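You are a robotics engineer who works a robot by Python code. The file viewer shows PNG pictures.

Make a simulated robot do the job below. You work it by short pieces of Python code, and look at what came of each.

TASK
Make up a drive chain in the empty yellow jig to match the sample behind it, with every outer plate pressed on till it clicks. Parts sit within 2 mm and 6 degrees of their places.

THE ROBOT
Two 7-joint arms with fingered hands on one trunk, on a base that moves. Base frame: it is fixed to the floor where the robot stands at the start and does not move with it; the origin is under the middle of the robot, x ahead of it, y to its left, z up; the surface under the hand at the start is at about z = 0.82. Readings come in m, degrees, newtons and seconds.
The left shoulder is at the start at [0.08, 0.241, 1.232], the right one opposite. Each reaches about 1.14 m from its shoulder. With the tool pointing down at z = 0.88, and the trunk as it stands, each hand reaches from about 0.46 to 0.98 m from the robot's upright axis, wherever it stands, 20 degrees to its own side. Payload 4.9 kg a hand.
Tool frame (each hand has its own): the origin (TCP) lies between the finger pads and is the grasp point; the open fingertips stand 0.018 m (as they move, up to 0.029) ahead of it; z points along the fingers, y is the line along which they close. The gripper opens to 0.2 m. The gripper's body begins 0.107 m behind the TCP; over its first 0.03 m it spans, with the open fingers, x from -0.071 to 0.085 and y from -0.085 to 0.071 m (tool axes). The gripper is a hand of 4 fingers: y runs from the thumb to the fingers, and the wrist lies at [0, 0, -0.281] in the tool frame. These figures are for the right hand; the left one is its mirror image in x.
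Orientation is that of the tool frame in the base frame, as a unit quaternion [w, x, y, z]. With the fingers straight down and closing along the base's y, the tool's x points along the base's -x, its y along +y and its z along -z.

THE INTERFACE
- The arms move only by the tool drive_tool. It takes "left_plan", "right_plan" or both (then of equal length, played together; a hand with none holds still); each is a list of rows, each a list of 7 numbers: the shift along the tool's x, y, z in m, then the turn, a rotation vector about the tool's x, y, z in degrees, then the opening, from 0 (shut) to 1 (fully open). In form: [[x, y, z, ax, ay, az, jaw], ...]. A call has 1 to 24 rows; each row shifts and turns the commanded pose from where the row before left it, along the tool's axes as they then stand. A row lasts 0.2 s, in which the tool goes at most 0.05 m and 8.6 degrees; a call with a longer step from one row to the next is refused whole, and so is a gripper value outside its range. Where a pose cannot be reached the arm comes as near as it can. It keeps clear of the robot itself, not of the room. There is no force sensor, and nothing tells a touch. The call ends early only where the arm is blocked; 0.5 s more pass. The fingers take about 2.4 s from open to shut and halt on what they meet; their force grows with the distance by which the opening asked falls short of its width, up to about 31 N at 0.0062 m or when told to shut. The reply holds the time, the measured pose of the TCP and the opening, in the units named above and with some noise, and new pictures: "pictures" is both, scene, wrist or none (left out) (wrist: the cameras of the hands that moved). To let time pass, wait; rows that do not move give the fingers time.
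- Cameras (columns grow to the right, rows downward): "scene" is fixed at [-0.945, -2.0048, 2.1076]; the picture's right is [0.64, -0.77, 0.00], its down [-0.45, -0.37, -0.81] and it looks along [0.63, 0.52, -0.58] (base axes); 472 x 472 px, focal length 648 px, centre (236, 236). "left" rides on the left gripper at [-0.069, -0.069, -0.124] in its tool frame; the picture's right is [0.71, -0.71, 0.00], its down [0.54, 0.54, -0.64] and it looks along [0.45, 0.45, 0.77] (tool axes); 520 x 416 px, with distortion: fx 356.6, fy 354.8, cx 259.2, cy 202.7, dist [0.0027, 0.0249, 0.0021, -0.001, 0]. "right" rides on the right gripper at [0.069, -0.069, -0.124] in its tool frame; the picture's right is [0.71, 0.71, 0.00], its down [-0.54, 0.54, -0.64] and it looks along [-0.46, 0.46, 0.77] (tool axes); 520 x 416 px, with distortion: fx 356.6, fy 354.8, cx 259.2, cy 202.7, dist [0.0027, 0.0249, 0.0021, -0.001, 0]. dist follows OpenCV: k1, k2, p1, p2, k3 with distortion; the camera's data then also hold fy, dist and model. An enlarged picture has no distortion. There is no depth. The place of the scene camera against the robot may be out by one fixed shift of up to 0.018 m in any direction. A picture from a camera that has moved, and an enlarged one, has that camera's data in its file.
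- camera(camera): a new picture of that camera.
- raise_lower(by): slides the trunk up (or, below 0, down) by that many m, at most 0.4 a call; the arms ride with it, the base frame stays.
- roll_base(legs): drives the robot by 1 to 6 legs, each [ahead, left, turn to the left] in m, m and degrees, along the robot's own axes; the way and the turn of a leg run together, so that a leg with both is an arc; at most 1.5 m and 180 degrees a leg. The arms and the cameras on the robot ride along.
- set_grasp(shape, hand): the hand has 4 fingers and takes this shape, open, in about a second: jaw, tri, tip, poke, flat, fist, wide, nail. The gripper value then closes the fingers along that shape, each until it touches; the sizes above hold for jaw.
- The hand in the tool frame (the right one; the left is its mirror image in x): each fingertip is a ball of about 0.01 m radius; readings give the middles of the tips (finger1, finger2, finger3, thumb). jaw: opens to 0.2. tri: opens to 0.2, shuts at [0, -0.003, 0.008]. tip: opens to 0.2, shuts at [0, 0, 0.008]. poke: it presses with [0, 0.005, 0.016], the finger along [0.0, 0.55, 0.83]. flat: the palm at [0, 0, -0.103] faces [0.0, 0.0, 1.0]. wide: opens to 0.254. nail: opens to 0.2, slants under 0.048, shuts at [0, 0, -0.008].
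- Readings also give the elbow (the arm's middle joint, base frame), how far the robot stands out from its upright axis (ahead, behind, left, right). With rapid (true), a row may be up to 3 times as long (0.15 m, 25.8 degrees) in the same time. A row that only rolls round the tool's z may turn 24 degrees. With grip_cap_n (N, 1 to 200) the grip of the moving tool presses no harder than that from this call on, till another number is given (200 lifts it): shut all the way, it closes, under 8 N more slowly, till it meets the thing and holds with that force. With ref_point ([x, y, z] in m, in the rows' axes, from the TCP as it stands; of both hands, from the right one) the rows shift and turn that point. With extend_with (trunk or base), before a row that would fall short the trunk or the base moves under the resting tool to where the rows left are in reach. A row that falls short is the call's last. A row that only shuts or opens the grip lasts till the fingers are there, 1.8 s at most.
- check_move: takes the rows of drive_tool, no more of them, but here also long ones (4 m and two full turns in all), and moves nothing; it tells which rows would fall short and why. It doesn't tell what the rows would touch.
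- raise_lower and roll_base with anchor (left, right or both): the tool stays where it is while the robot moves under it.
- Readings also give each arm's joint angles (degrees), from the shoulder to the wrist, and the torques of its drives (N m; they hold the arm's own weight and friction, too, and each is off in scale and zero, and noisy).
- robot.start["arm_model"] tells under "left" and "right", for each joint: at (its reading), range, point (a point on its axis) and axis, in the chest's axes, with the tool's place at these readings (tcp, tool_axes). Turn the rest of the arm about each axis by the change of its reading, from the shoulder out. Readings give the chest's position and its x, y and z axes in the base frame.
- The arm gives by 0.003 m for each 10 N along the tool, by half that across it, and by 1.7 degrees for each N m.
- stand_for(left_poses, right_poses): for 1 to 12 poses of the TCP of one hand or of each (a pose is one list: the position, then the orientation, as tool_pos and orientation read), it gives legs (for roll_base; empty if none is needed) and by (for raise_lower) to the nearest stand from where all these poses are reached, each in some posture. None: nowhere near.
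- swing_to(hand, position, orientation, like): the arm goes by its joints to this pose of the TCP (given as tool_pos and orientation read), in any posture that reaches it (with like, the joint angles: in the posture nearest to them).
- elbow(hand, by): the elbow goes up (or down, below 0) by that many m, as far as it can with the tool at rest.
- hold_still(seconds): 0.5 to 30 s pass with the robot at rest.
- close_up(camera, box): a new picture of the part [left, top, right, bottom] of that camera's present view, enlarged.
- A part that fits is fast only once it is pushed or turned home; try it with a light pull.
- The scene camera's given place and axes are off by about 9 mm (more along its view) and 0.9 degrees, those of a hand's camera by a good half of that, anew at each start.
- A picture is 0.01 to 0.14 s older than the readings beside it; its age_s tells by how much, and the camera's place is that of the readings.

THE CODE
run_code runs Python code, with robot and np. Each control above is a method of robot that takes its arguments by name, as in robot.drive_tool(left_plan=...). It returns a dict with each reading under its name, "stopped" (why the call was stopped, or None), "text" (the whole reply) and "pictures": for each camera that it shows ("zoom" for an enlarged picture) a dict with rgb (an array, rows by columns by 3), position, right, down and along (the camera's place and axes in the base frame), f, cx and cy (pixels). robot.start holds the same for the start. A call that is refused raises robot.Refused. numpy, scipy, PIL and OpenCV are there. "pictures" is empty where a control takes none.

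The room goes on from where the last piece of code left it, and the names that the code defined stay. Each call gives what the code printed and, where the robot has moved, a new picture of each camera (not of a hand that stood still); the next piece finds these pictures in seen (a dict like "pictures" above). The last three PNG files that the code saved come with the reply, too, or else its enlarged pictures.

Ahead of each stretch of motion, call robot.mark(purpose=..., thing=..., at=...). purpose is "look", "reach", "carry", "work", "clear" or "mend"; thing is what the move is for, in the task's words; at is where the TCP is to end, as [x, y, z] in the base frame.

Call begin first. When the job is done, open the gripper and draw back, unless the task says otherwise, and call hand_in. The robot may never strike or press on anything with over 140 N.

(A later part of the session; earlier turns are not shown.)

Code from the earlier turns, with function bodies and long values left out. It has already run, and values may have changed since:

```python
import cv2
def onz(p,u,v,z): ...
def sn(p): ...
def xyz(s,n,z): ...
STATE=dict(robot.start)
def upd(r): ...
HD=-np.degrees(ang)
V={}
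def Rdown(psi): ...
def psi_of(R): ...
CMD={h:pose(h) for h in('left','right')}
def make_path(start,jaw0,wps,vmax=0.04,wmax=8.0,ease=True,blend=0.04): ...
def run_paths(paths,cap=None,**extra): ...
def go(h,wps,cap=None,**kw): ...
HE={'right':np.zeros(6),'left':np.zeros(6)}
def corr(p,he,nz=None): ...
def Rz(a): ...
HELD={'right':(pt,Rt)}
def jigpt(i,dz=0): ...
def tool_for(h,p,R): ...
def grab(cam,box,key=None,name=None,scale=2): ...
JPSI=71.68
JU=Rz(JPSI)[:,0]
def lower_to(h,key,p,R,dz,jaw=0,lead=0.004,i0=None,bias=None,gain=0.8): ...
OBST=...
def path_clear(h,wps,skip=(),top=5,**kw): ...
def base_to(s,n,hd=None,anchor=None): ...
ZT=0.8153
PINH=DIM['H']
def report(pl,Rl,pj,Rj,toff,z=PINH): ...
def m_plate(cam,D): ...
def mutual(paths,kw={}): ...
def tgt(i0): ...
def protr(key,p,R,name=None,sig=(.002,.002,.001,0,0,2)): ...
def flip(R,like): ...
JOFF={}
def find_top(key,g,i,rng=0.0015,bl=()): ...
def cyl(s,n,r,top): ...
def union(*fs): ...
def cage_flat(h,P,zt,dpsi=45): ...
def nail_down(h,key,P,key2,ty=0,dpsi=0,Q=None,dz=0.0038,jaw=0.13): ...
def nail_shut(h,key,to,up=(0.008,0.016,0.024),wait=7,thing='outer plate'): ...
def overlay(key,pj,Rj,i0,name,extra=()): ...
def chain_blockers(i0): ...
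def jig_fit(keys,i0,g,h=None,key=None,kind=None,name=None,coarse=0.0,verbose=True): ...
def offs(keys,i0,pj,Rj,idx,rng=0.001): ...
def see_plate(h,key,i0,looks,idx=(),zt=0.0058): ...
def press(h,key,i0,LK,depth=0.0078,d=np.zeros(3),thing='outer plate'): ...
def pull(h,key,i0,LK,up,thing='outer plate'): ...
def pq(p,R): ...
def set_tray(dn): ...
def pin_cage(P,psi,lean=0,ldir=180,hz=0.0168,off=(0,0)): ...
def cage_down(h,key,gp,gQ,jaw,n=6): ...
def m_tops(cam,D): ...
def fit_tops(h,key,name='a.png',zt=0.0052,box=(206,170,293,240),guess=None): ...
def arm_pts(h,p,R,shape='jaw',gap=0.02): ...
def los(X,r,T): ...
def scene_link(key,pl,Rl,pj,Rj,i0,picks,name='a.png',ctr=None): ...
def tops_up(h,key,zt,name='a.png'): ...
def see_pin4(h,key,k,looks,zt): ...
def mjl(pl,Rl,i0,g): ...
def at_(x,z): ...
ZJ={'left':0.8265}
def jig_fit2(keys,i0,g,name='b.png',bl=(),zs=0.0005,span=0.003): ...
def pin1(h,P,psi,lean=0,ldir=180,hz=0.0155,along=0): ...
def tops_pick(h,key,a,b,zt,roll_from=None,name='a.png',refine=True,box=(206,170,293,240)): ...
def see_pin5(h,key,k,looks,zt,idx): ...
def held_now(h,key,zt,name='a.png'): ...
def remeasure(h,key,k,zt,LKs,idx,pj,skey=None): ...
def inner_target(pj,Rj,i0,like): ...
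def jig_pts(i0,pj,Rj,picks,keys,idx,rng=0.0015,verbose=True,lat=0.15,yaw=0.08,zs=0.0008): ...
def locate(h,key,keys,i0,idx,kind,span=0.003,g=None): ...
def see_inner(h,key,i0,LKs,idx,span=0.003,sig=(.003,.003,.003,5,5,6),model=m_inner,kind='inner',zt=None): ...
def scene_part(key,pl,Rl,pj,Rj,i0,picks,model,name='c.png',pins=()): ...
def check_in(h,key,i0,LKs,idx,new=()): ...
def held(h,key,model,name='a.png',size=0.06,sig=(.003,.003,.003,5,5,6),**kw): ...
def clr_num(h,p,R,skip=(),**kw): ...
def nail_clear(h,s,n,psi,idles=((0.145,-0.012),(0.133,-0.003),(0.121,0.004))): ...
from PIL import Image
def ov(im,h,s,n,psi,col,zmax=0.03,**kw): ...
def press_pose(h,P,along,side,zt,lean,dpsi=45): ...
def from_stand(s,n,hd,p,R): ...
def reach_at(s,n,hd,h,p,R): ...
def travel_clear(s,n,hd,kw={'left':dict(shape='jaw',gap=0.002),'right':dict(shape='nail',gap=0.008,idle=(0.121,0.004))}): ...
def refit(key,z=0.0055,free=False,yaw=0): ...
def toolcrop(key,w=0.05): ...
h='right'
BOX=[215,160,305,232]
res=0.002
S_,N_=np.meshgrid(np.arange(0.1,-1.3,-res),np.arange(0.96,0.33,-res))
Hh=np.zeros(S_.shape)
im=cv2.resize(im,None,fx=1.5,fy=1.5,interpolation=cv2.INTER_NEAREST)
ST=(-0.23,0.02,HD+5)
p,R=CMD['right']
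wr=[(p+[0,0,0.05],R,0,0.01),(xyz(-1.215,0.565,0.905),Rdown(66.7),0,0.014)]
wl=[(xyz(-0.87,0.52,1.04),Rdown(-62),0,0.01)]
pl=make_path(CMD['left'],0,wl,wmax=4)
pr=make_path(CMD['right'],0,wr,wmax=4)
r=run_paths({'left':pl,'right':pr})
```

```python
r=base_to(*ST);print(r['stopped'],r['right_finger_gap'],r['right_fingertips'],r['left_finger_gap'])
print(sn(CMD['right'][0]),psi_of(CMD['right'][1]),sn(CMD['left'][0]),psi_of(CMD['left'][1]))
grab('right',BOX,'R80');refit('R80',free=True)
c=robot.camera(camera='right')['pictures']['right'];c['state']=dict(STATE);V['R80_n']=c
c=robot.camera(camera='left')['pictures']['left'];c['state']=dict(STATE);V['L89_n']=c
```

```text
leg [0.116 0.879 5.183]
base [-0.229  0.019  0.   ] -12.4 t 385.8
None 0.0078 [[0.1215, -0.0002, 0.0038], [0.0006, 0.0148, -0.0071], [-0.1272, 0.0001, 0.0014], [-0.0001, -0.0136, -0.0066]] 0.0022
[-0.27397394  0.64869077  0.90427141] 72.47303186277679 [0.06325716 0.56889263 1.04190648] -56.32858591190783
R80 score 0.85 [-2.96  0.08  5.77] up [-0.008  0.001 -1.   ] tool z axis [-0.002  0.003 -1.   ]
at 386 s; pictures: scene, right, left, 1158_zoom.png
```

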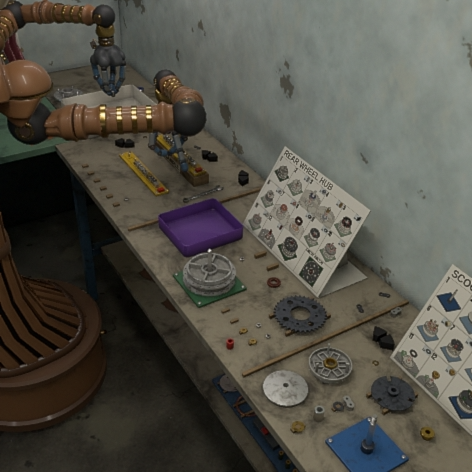

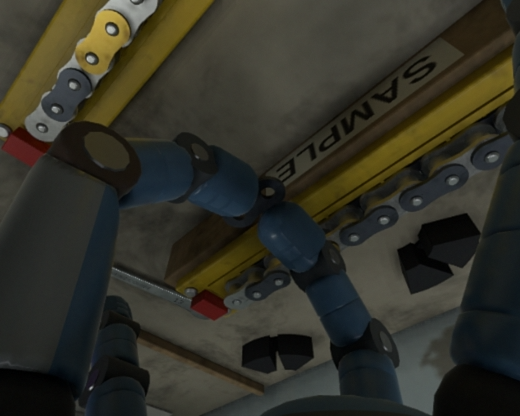

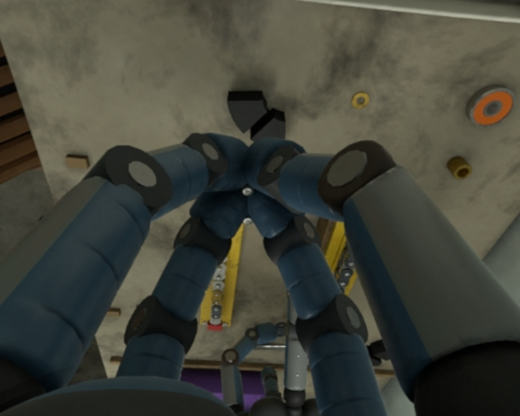

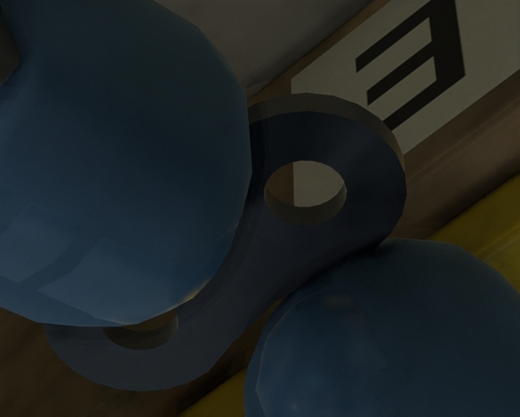

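```python
h='right';ZJ['right']=0.8252
cc=corr(V['R80_n'],HE[h]);ds=[]
for i,uv in[(1,(58,110)),(2,(73.5,86)),(3,(91,60)),(4,(111,32))]:
    q=onz(cc,*uv,ZJ[h]+PINH);ds.append(sn(q-jigpt(i))[:2]);print(i,np.round(ds[-1]*1e3,1))
JOFF[h]=xyz(*np.mean(ds,0),0)
HELD[h]=(np.array([-0.00296,0.0001,0.0058]),np.diag([1.,-1,-1]))
i0=5.5
pj=np.r_[(jigpt(i0)+JOFF[h])[:2],ZJ[h]];pt_,Rt_=inner_target(pj,Rz(JPSI+0.3),i0,Rz(72))
gp,gQ=tool_for(h,pt_+[0,0,0.012],Rt_)
wr=[(gp+[0,0,0.03],gQ,0,0.02),(gp,gQ,0,0.01)]
print(sn(gp),path_clear(h,wr,shape='nail',idle=(0.121,0.004)))
robot.mark(purpose='carry',thing='outer plate',at=list(gp-[0,0,0.015]))
r=go(h,wr);print(r[h+'_fingertips'])
LK=[(8.5,.08),(10.5,.07),(2.0,.07),(-0.3,.06)]
pl,Rl,pj,Rj=see_plate(h,'R81',i0,LK[:3],idx=(0,1,2,3,4,5,6,7,8,9,10))
```

```text
1 [1.9 0.9]
2 [1.2 0.2]
3 [ 0.6 -0.2]
4 [-0.  -0.2]
[-0.24999831  0.55953974  0.86431136] 10 rows; jig pins -2 jig 17 sample chain 25 sample 36 wrench 85
right t 388.0 sn [-0.2478  0.5589  0.8653] err mm [0.1 2.3 1. ] deg [0.03 0.16 0.09] gap 0.0078 j [36.4, 90.2, -102.1, 122.4, 83.5, -79.6, 91.9]
[[0.1215, -0.0002, 0.0038], [0.0006, 0.0148, -0.0071], [-0.1272, 0.0001, 0.0014], [-0.0001, -0.0136, -0.0066]]
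score 0.82 fit ['R81'] sn [-0.2527  0.5597  0.8592] psi 72.21 tilt [0.6 0.3] inl 93/99 sd [0.21 0.4  0.54 0.52 0.58 0.39] {}
in tool mm [-2.92  0.05  5.77] yaw -0.2 up [-0.01   0.003 -1.   ] pin a top [-12.65   0.14 -15.45]
fit ['R81'] sn [-0.2527  0.5598  0.8592] psi 72.19 tilt [0.6 0.3] inl 93/99 sd [0.03 0.02 0.19 0.57 0.24] {}
[-2.94  0.07  5.8 ]
score 0.26 fit ['R81q', 'R81m', 'R81k'] sn [-0.2556  0.5598  0.826 ] psi 71.68 tilt [0. 0.] inl 122/138 sd [0.06 0.04 0.14 0.01] {}
held minus target mm [ 2.67 -0.   11.86] yaw 0.72
tilt [0.6 0.3] offset [ 1.74 -0.14 -0.64]
R81 {1: (1.59, -0.79), 2: (1.57, -0.75), 3: (0.16, 0.16), 4: (0.25, 0.36), 6: (1.44, -0.59), 7: (1.54, -0.82), 8: (1.41, -0.55), 9: (1.43, -1.3), 10: (1.39, -1.19)}
at 388 s; pictures: scene, right, a.png, b.png
```

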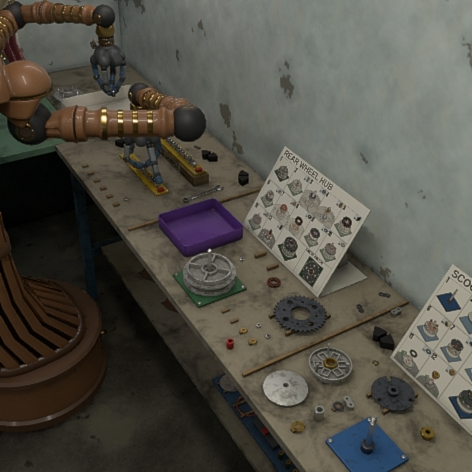

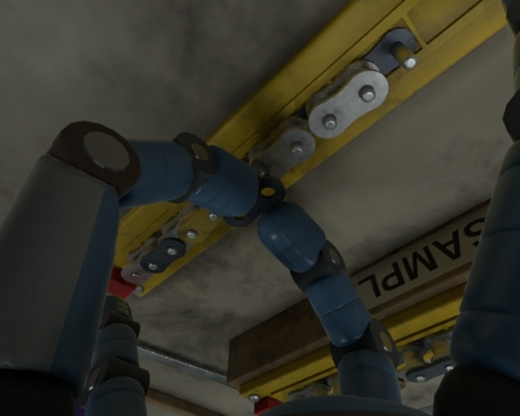

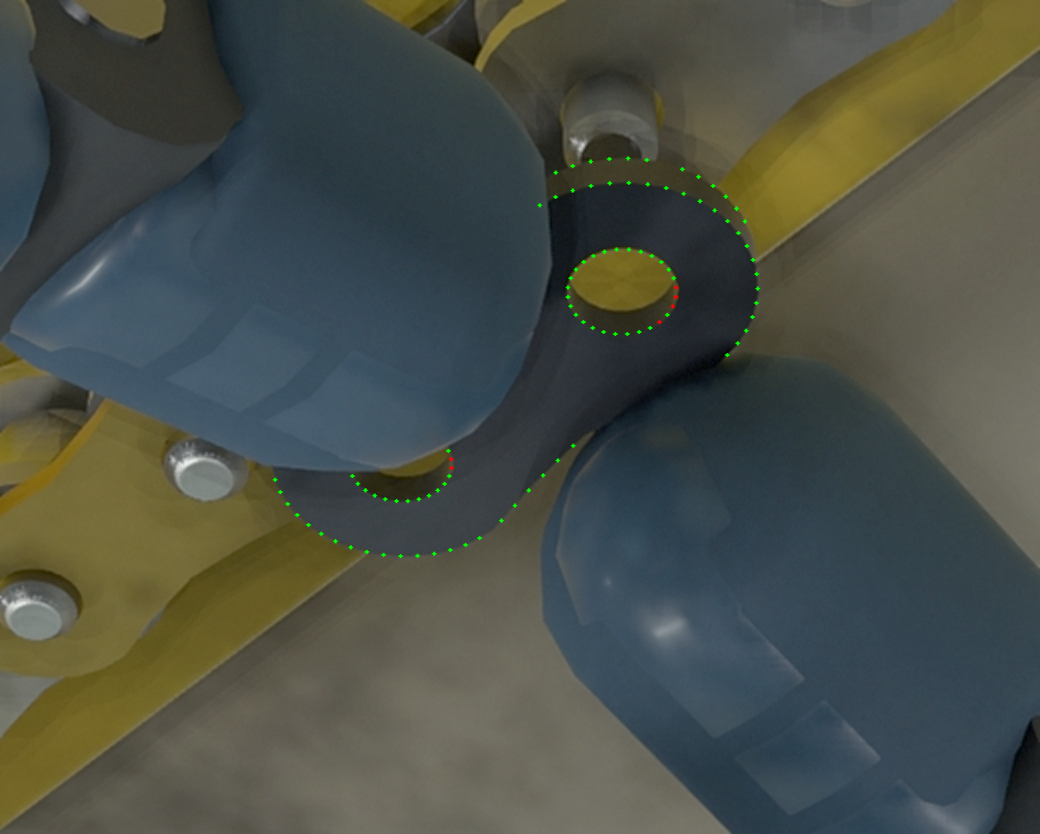

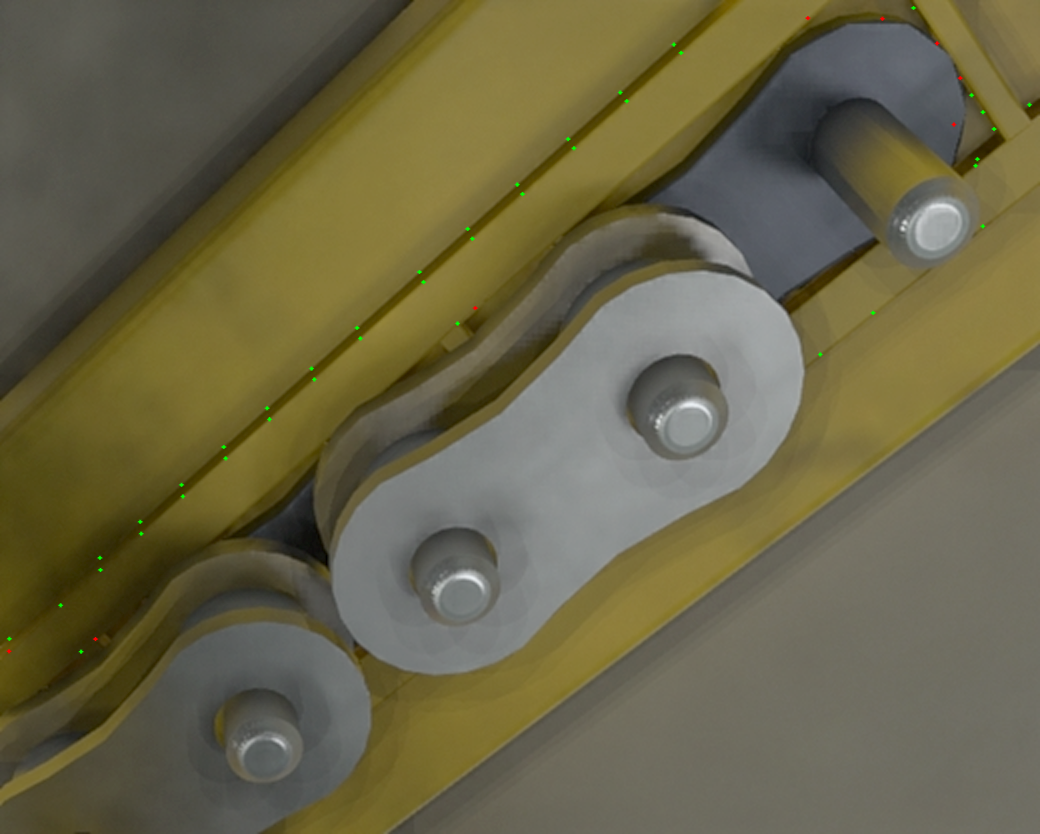

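```python
JOFF[h]=JOFF[h]+JU*0.0012-xyz(0,0.0004,0)*0
keys=['R81k','R81m','R81q','R81']
pj,Rj=locate(h,'R81',keys,i0,(1,2,3,4,7,8,9,10),'plate',span=0.002)
toff,tyaw=tgt(i0);report(pl,Rl,pj,Rj@Rz(tyaw),toff);print(sn(pj),psi_of(Rj))
offs(keys,i0,pj,Rj,(1,2,3,4,6,7,8,9,10));
```

```text
edges minus pins [-0.22 -0.2  -0.27] 0.06
[(1, 0.04, -0.02), (2, -0.08, 0.2), (3, -0.06, 0.02), (4, -0.16, -0.02), (7, 0.33, 0.16), (8, 0.73, 0.73), (9, 0.05, -0.06), (10, -0.01, -0.01)] move [-0.07  0.13 -0.1 ]
held minus target mm [ 0.38 -0.25 11.41] yaw 0.74
[-0.25327069  0.55957298  0.82647717] 71.66811631855226
R81k {1: (0.46, -0.41), 2: (0.45, -0.42), 3: (-0.05, 0.03), 4: (-0.16, 0.29), 6: (0.11, 0.17), 7: (0.57, -0.19), 8: (1.07, 0.85), 9: (0.46, -0.67), 10: (0.41, -0.51)}
at 388 s; pictures: b.png
```

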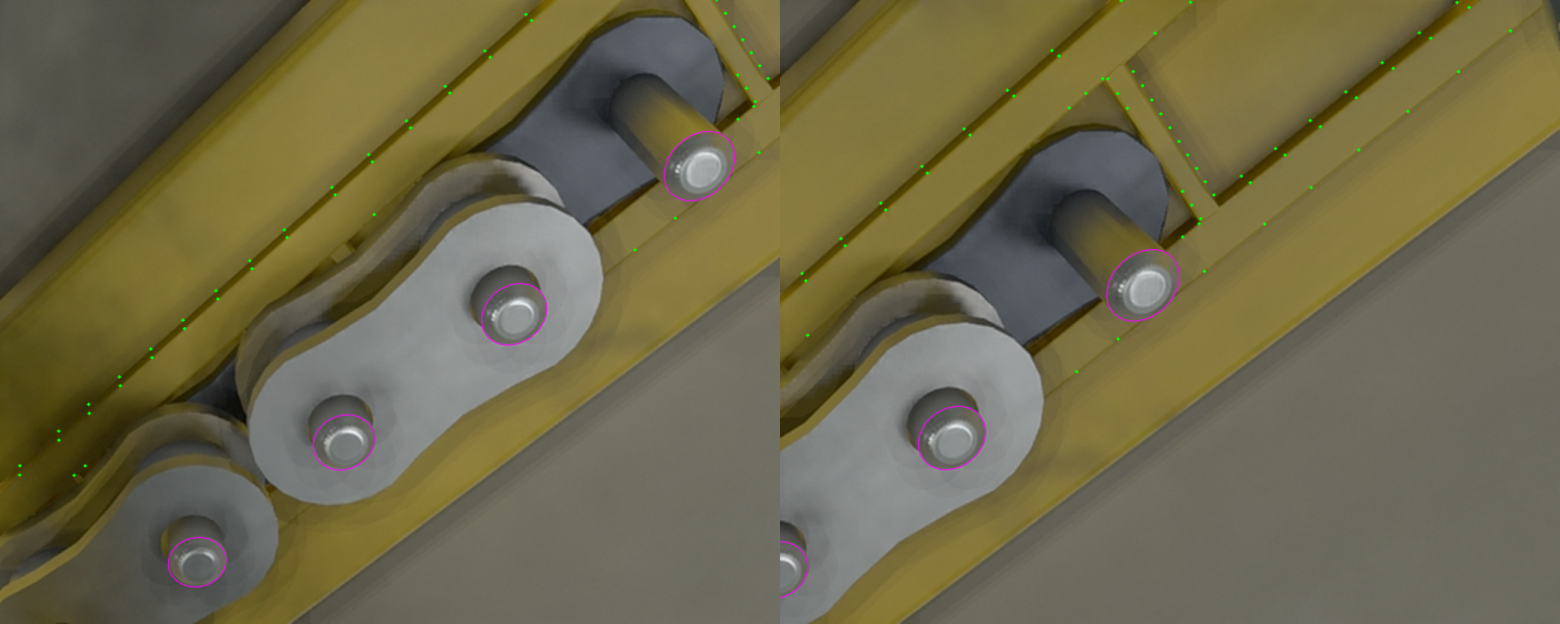

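```python
ZJ['right']=0.8263
pt_,Rt_=inner_target(pj,Rj,i0,Rl)
r=lower_to(h,'R81',pt_,Rt_,0.0024);print(r[h+'_fingertips'])
LK=[(8.3,.07),(10,.06),(2.5,.07)]
pl,Rl,pj,Rj=see_inner(h,'R82',i0,LK,(1,2,3,4,7,8,9,10),span=0.002,sig=(.002,.002,.002,4,4,3),model=m_plate,kind='plate',zt=0.0058)
```

```text
right t 389.1 sn [-0.2479  0.5595  0.856 ] err mm [0.9 2.2 0.7] deg [ 0.26 -0.03  0.  ] gap 0.0078 j [36.1, 89.7, -102.9, 122.2, 82.2, -79.5, 93.2]
[[0.1215, -0.0002, 0.0038], [0.0006, 0.0148, -0.0071], [-0.1272, 0.0001, 0.0014], [-0.0001, -0.0136, -0.0066]]
score 0.80 fit ['R82'] sn [-0.2528  0.5598  0.8492] psi 70.99 tilt [ 0.  -0.4] inl 93/104 sd [0.21 0.43 0.56 0.57 0.56 0.44] {}
in tool mm [-3.11  0.25  6.08] yaw 0.0 up [-0.005 -0.002 -1.   ] pin a top [-12.74   0.21 -15.18]
fit ['R82'] sn [-0.2527  0.5597  0.8495] psi 71.19 tilt [ 0.3 -0.2] inl 93/104 sd [0.03 0.02 0.2  0.55 0.26] {}
[-2.94  0.08  5.8 ]
edges minus pins [ 0.08 -0.11 -0.07] 0.07
[(1, 0.02, 0.0), (2, -0.03, 0.19), (3, -0.07, -0.01), (4, -0.08, 0.06), (7, 0.18, -0.01), (8, 0.7, 0.74), (9, 0.03, -0.04), (10, -0.04, 0.01)] move [-0.03  0.09 -0.07]
[-0.2534  0.5587  0.8253] held minus target mm [ 0.55 -1.03  2.87] yaw -0.25
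tilt [ 0.3 -0.2] offset [-0.03  1.12 -0.61]
at 389 s; pictures: scene, right, a.png, b.png
```

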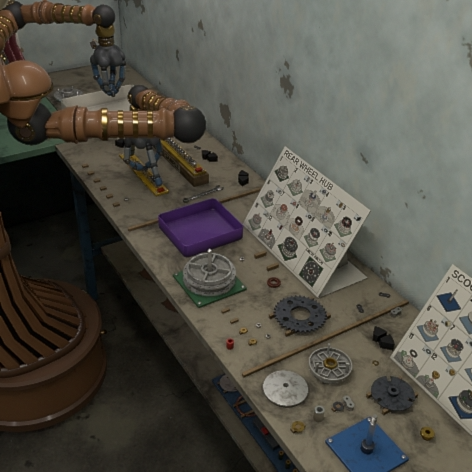

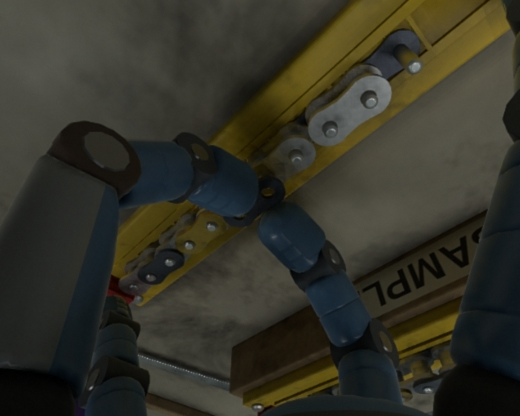

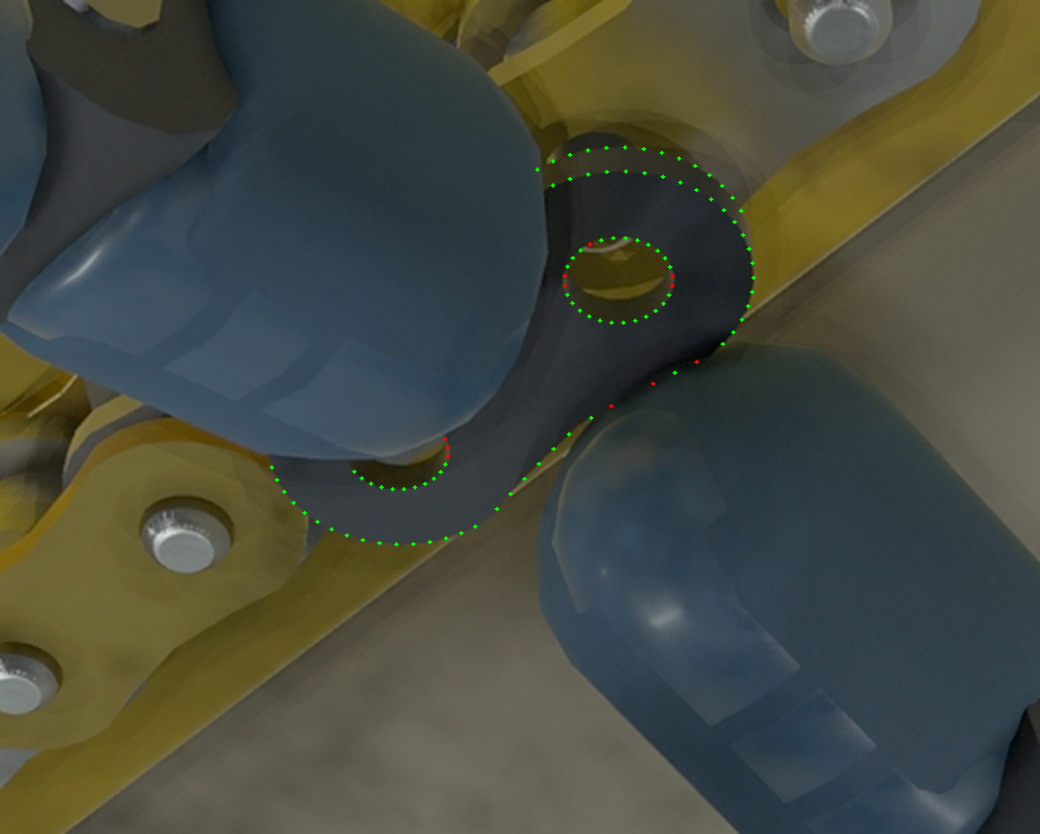

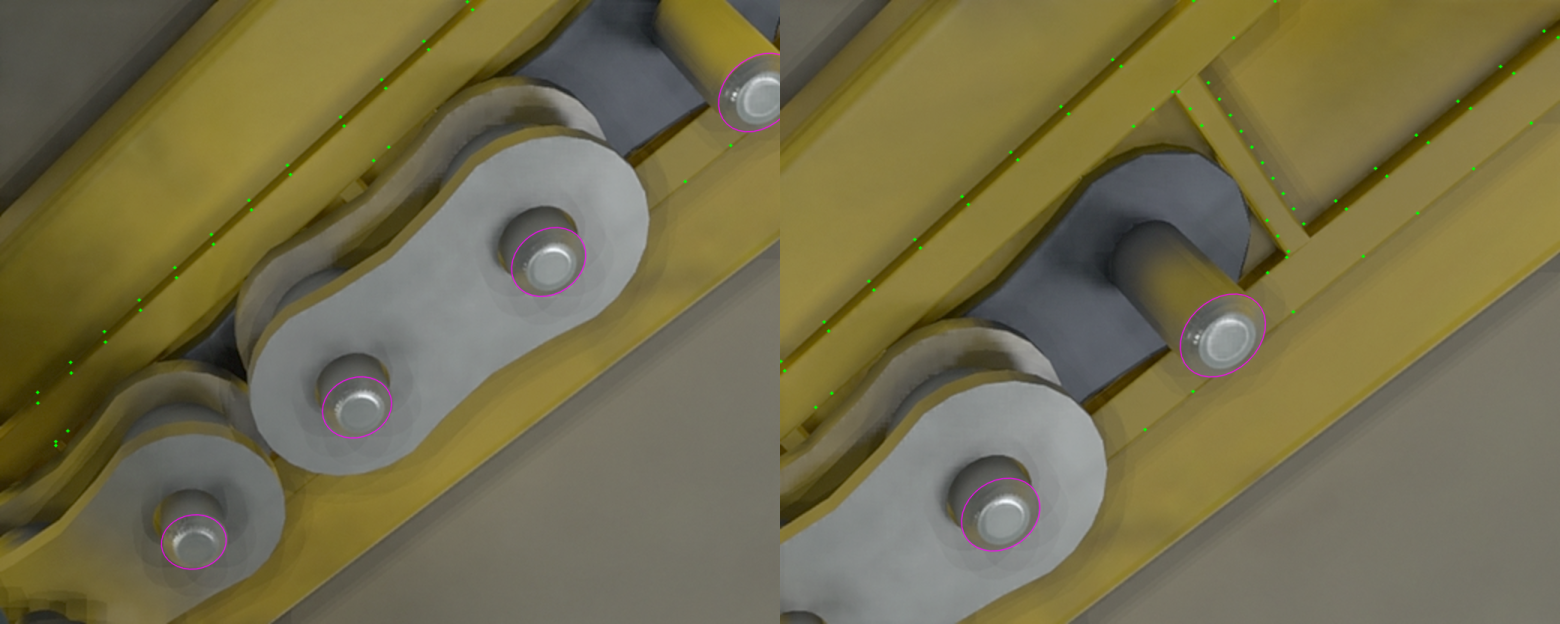

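```python
def nudge(h,d,rows=3,yaw=0,jaw=0):
    p,R=CMD[h];return run_paths({h:[(p+d,Rz(yaw)@R,jaw)]*rows})
nudge(h,Rj@np.array([-0.55,1.03,-0.9])*1e-3,yaw=0.2)
pl,Rl,pj,Rj=see_inner(h,'R83',i0,LK,(1,2,3,4,7,9,10),span=0.002,sig=(.002,.002,.002,4,4,3),model=m_plate,kind='plate',zt=0.0058)
```

```text
right t 389.8 sn [-0.2494  0.5574  0.8545] err mm [-0.3  1.7  0.1] deg [ 0.17 -0.1  -0.35] gap 0.0078 j [36.2, 89.6, -103.0, 122.4, 82.0, -79.5, 93.4]
score 0.78 fit ['R83'] sn [-0.2536  0.5574  0.8488] psi 71.33 tilt [ 0.3 -0.1] inl 96/103 sd [0.21 0.43 0.55 0.57 0.71 0.43] {}
in tool mm [-2.87  0.    5.69] yaw -0.3 up [-0.011  0.002 -1.   ] pin a top [-12.62   0.1  -15.52]
fit ['R83'] sn [-0.2537  0.5575  0.8487] psi 71.26 tilt [ 0.2 -0.2] inl 96/103 sd [0.03 0.03 0.23 0.69 0.28] {}
[-2.94  0.07  5.8 ]
edges minus pins [ 0.12 -0.35 -0.61] 0.03
[(1, 0.01, -0.05), (2, -0.04, 0.13), (3, -0.02, 0.08), (4, -0.07, 0.07), (7, 0.16, -0.14), (9, 0.06, 0.03), (10, -0.05, 0.01)] move [-0.02  0.29 -0.04]
[-0.2536  0.5581  0.8257] held minus target mm [-0.29  0.56  1.7 ] yaw -0.23
tilt [ 0.2 -0.2] offset [-0.3   0.56 -0.87]
at 390 s; pictures: scene, a.png, b.png
```

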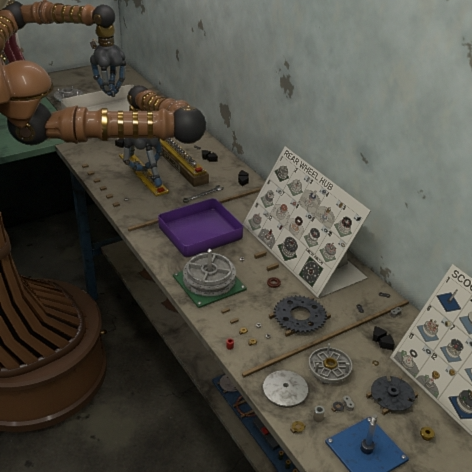

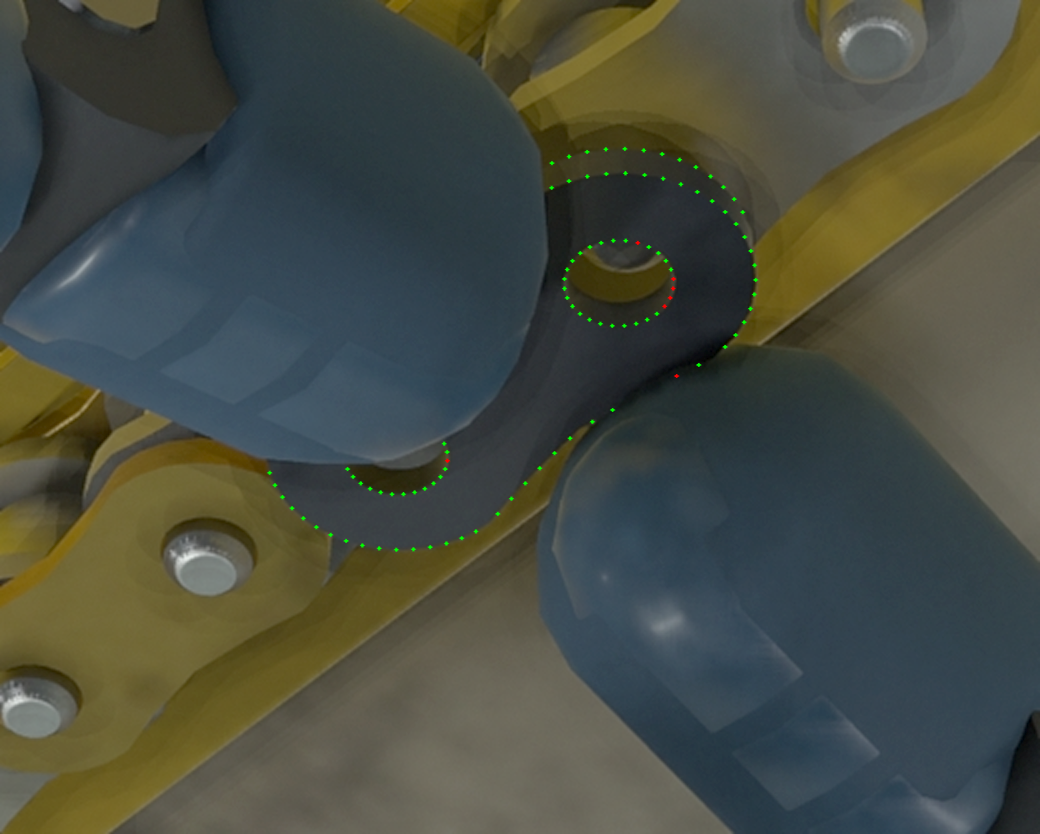

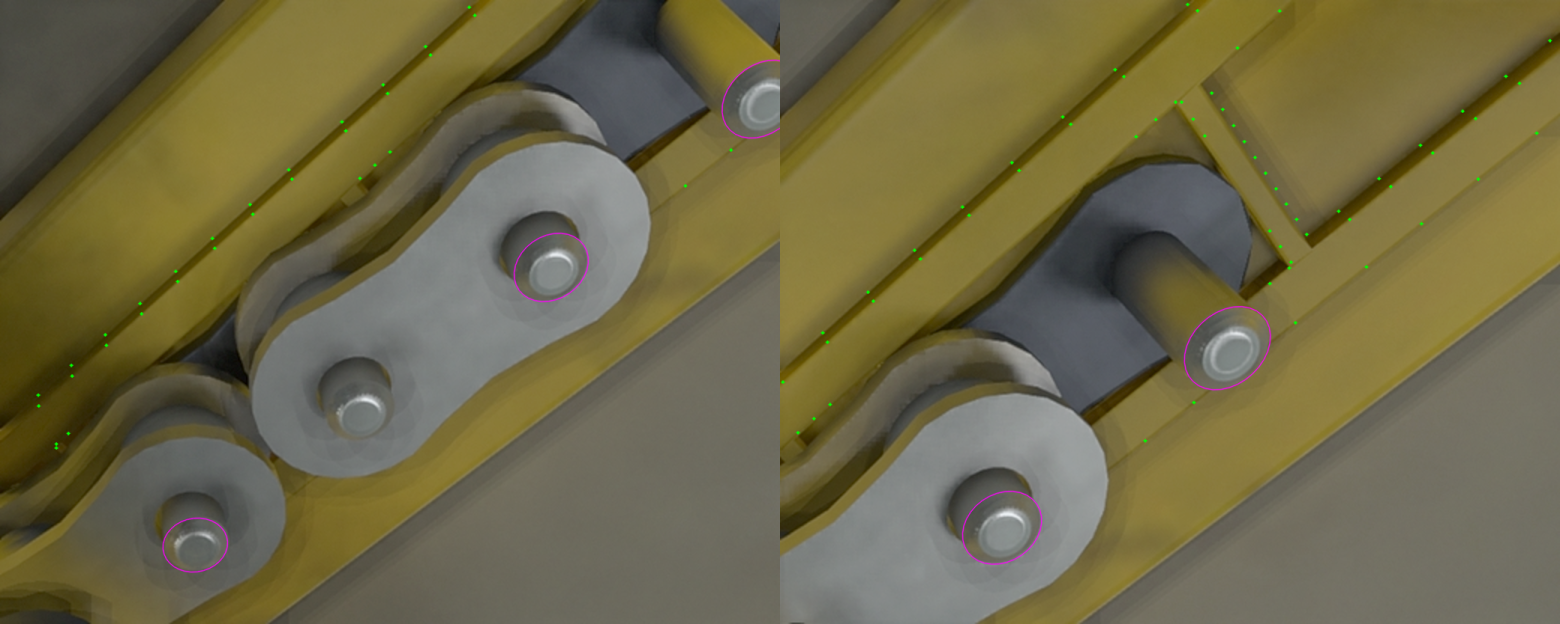

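```python
p,R=CMD[h];d=Rj@np.array([0.15,-0.3,0])*1e-3
r=run_paths({h:[(p+d-[0,0,z],R,0) for z in (0.0012,0.0024,0.0034,0.0034)]});print(r[h+'_fingertips'],r[h+'_joint torques'])
pl,Rl,pj,Rj=see_inner(h,'R84',i0,LK,(1,2,3,4,7,9,10),span=0.002,sig=(.002,.002,.002,4,4,3),model=m_plate,kind='plate',zt=None)
```

```text
right t 390.7 sn [-0.2489  0.5571  0.8524] err mm [-0.9  2.2  1.4] deg [ 0.17 -0.1  -0.2 ] gap 0.0078 j [36.2, 89.3, -103.3, 122.3, 81.7, -79.4, 93.2]
[[0.1215, -0.0002, 0.0038], [0.0006, 0.0148, -0.0071], [-0.1272, 0.0001, 0.0014], [-0.0001, -0.0136, -0.0066]] [-0.33, 28.58, 13.15, 3.99, 0.17, -0.04, 0.0]
score 0.75 fit ['R84'] sn [-0.2543  0.5587  0.8454] psi 71.09 tilt [ 0.3 -0.1] inl 92/99 sd [0.24 0.46 0.6  0.56 0.61 0.38] {}
in tool mm [-2.86 -0.02  5.61] yaw -0.1 up [-0.008  0.002 -1.   ] pin a top [-12.56   0.05 -15.62]
edges minus pins [-0.15 -0.15 -0.21] 0.06
[(1, 0.09, 0.02), (2, -0.05, 0.11), (3, -0.08, 0.05), (4, -0.13, 0.04), (7, 0.04, -0.12), (9, 0.07, 0.04), (10, 0.03, 0.03)] move [-0.03  0.1  -0.06]
[-0.2542  0.559   0.8251] held minus target mm [-0.35  0.16 -0.99] yaw -0.22
tilt [ 0.3 -0.1] offset [-0.61  0.76 -0.35]
at 391 s; pictures: scene, right, a.png, b.png
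```

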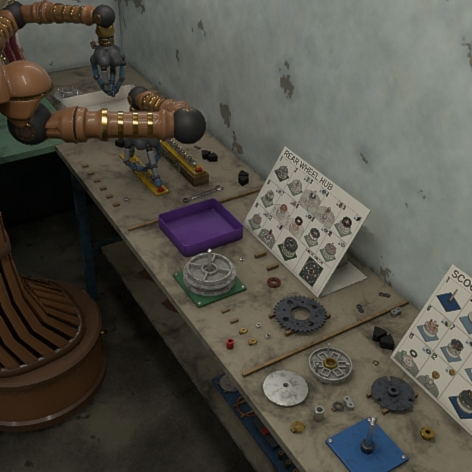

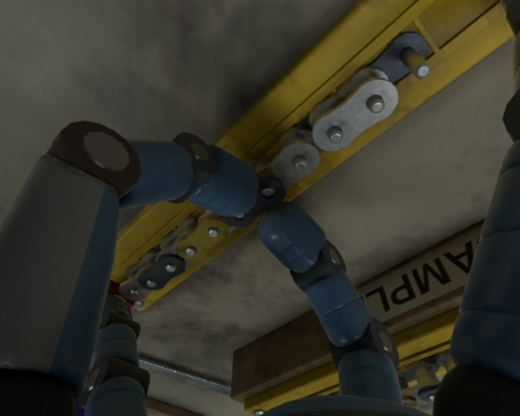

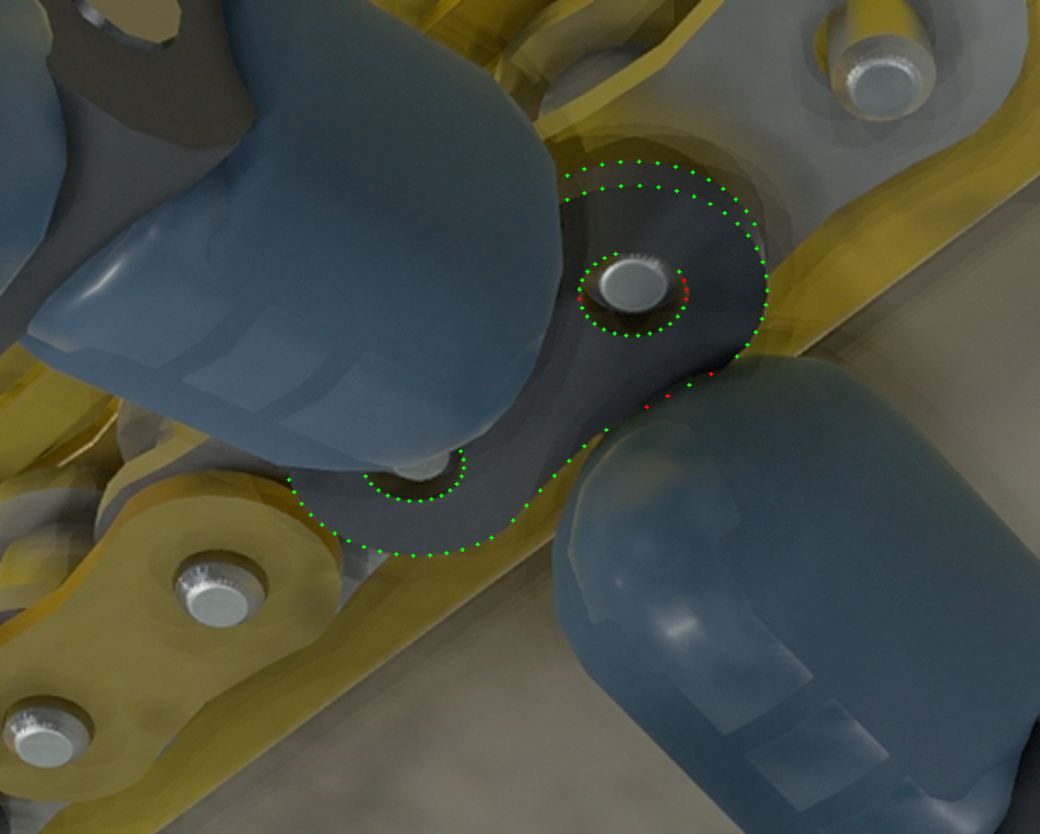

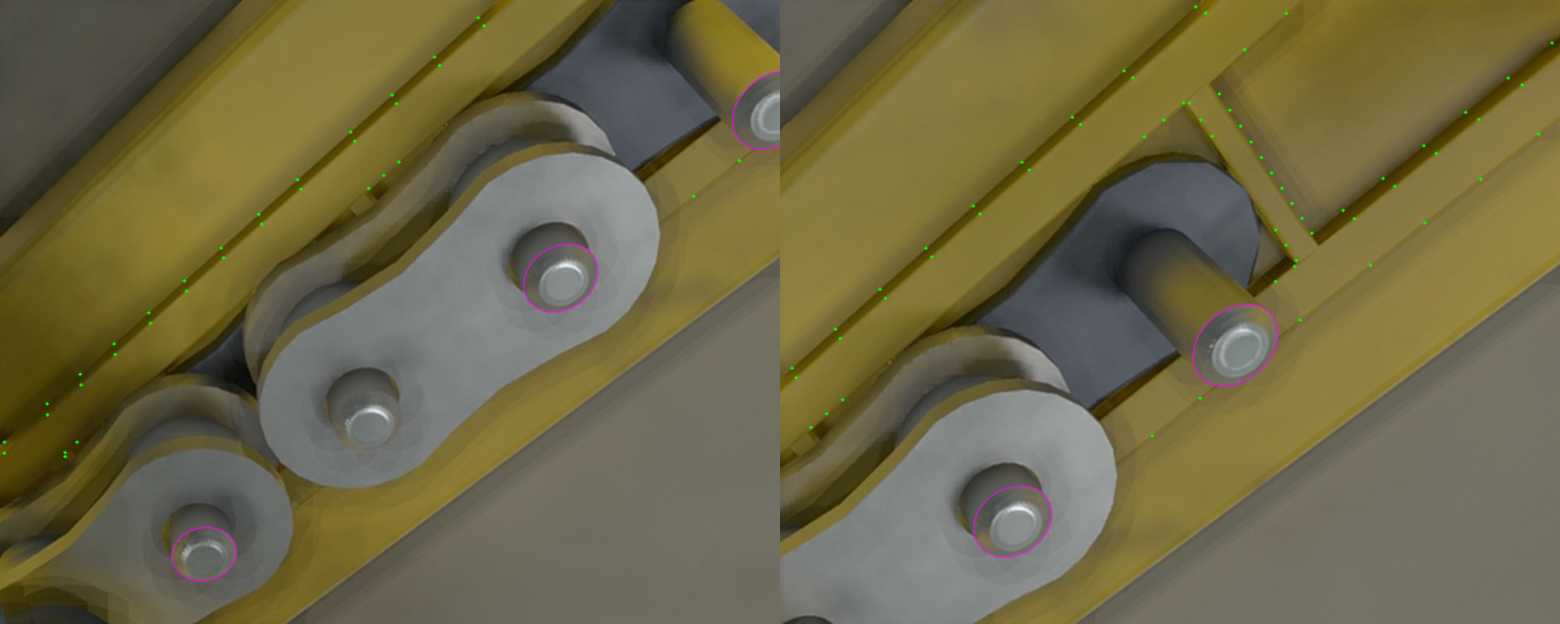

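```python
def see_p(h,key,i0,LK,idx,zt=None): return see_inner(h,key,i0,LK,idx,span=0.002,sig=(.002,.002,.002,4,4,3),model=m_plate,kind='plate',zt=zt)
def press2(h,key,i0,LK,idx,depth=0.0078,d=np.zeros(3)):
    p,R=CMD[h];robot.mark(purpose='work',thing='press the outer plate till it clicks',at=list(p-[0,0,0.002]))
    r=run_paths({h:[(p+d-[0,0,depth*k],R,0) for k in(0.2,0.45,0.75,1,1)]});print(r[h+'_fingertips'],r[h+'_joint torques'])
    q=see_p(h,key,i0,LK,idx);protr(key,q[0],q[1],'a.png');return q
def pull2(h,key,i0,LK,idx,up):
    p,R=CMD[h];robot.mark(purpose='work',thing='light pull on the outer plate',at=list(p+[0,0,up]))
    r=run_paths({h:[(p+[0,0,up*k],R,0) for k in(0.4,0.75,1)]});print(r[h+'_fingertips'],r[h+'_joint torques'])
    q=see_p(h,key,i0,LK,idx);protr(key,q[0],q[1],'c.png');return q
IDX=(1,2,3,4,7,9,10)
pl,Rl,pj,Rj=press2(h,'R85',i0,LK,IDX)
```

```text
right t 391.9 sn [-0.2491  0.5595  0.8484] err mm [1.4 1.3 5.2] deg [-0.15 -0.05 -0.04] gap 0.0099 j [35.8, 89.1, -103.7, 121.9, 81.2, -79.6, 93.2]
[[0.1215, -0.0002, 0.0038], [-0.0003, 0.0146, -0.0083], [-0.1278, 0.0003, 0.0009], [0.0005, -0.0135, -0.0082]] [-0.73, 27.65, 8.25, 3.29, -0.19, 0.16, -0.05]
score 0.68 fit ['R85'] sn [-0.2538  0.5598  0.8438] psi 71.25 tilt [0.1 0.3] inl 81/97 sd [0.2  0.41 0.52 0.52 0.65 0.42] {}
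in tool mm [-2.93  0.14  4.4 ] yaw -0.3 up [-0.014  0.012 -1.   ] pin a top [-12.76   0.44 -16.77]
edges minus pins [-0.2  -0.18 -0.26] 0.03
[(1, -0.01, 0.01), (2, -0.04, 0.14), (3, 0.0, 0.04), (4, 0.01, 0.05), (7, -0.14, -0.15), (9, 0.22, 0.95), (10, 0.04, 0.01)] move [-0.03  0.07 -0.05]
[-0.2539  0.5595  0.8263] held minus target mm [-0.13 -0.41 -3.81] yaw -0.10
tilt [0.1 0.3] offset [-0.28  1.17  3.39]
[(0.62, np.float64(1.11)), (0.83, np.float64(1.89)), (0.83, np.float64(1.89)), (0.83, np.float64(1.89))]
fit ['R85'] sn [-0.2538  0.5598  0.8438] psi 71.32 tilt [0.1 0.3] inl 111/117 sd [0.07 0.12 0.16 0.15] {'pr': np.float64(1.89)}
at 397 s; pictures: scene, right, b.png, a.png
```

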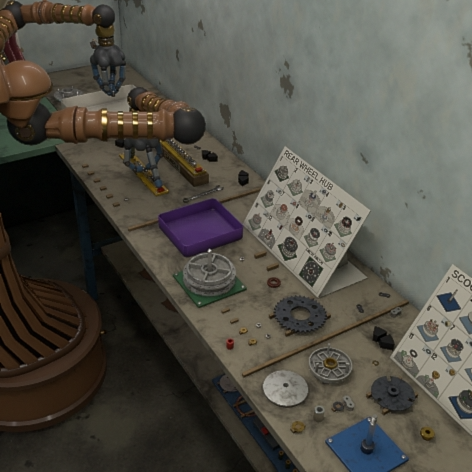

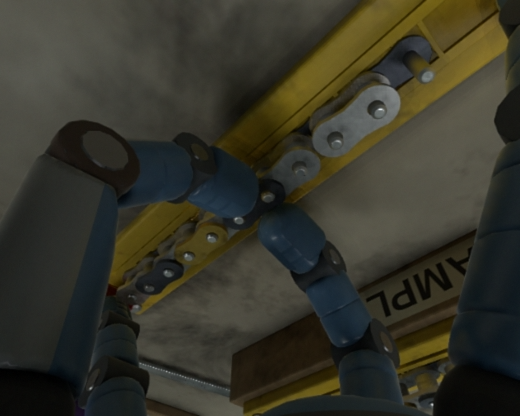

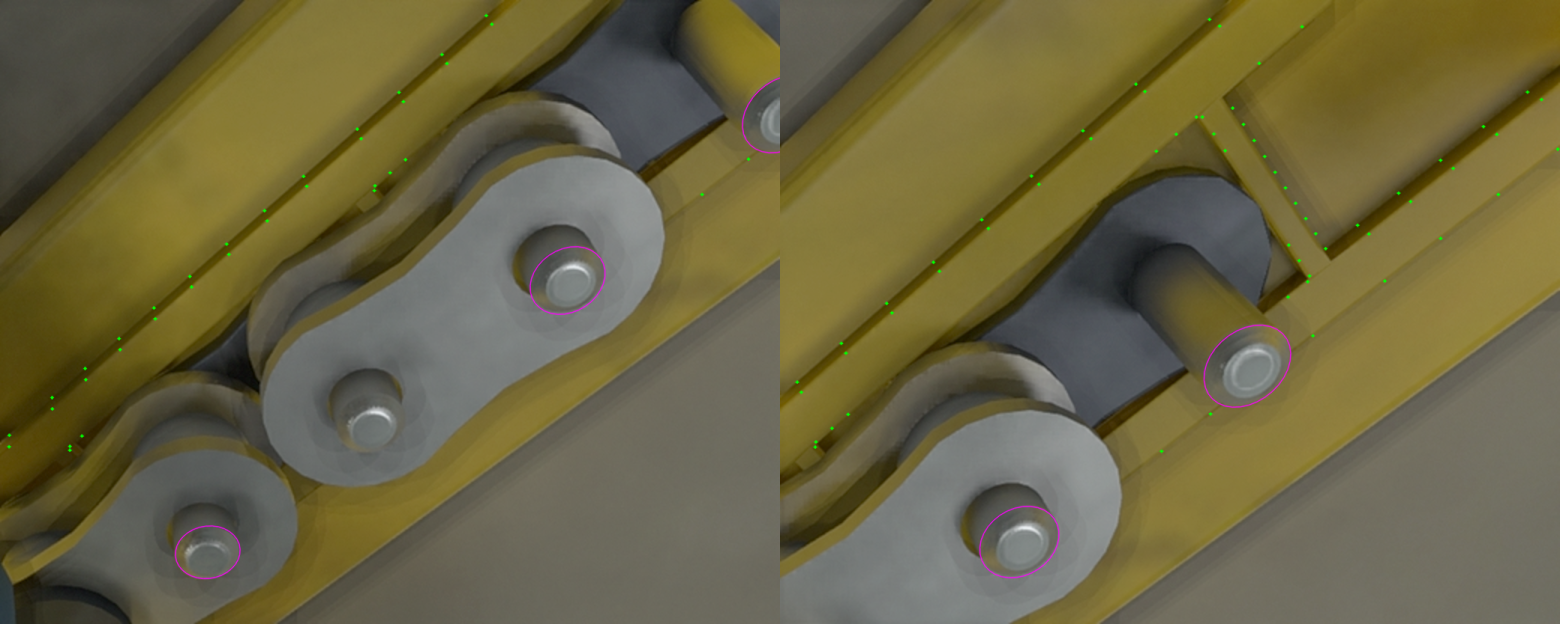

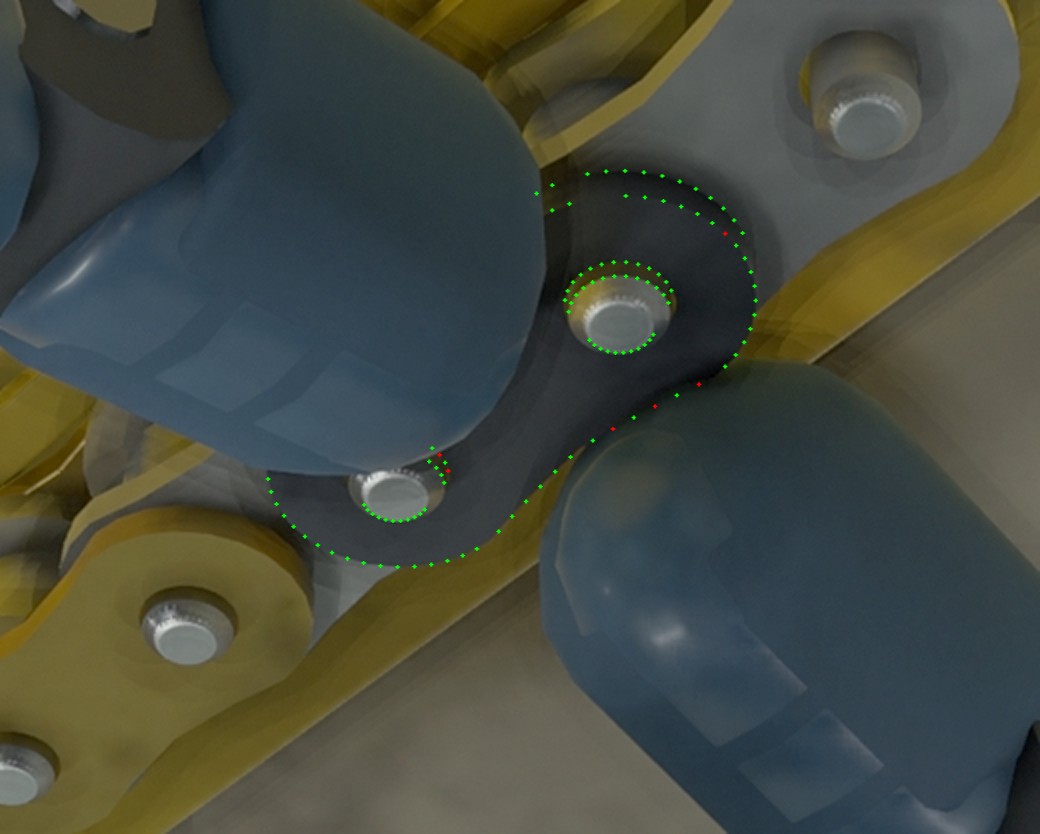

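```python
pl,Rl,pj,Rj=pull2(h,'R86',i0,LK,(1,2,9,10,7),0.0077)
```

```text
right t 397.7 sn [-0.2482  0.5593  0.8513] err mm [1.5 2.2 0.4] deg [ 0.01 -0.07 -0.2 ] gap 0.0078 j [35.9, 89.6, -103.8, 122.1, 81.6, -79.1, 93.4]
[[0.1213, -0.0001, 0.0039], [-0.0002, 0.0149, -0.0068], [-0.127, 0.0, 0.0016], [-0.0001, -0.0131, -0.0081]] [-0.02, 31.11, 13.91, 5.62, 0.44, 0.1, -0.21]
score 0.63 fit ['R86'] sn [-0.2548  0.5605  0.846 ] psi 72.37 tilt [-0.1  4.2] inl 80/99 sd [0.22 0.47 0.6  0.6  0.81 0.5 ] {}
in tool mm [-2.89  0.42  5.08] yaw -1.3 up [-0.007  0.078 -0.997] pin a top [-12.55   2.3  -16.08]
edges minus pins [ 0.13 -0.14 -0.34] -0.03
[(1, 0.06, 0.04), (2, -0.28, -0.01), (9, 0.33, 0.78), (10, 0.0, -0.27), (7, -0.06, 0.14)] move [-0.03  0.03 -0.09]
[-0.255   0.5597  0.8264] held minus target mm [ 0.02 -0.81 -1.66] yaw 0.69
tilt [-0.1  4.2] offset [-0.18  1.28 -1.47]
[(0.65, np.float64(0.59)), (0.77, np.float64(1.87)), (0.77, np.float64(1.87)), (0.54, np.float64(2.6))]
fit ['R86'] sn [-0.2548  0.5605  0.8459] psi 72.33 tilt [-0.1  4.2] inl 107/117 sd [0.07 0.15 0.2  0.17] {'pr': np.float64(1.87)}
at 398 s; pictures: scene, right, a.png, b.png, c.png
```

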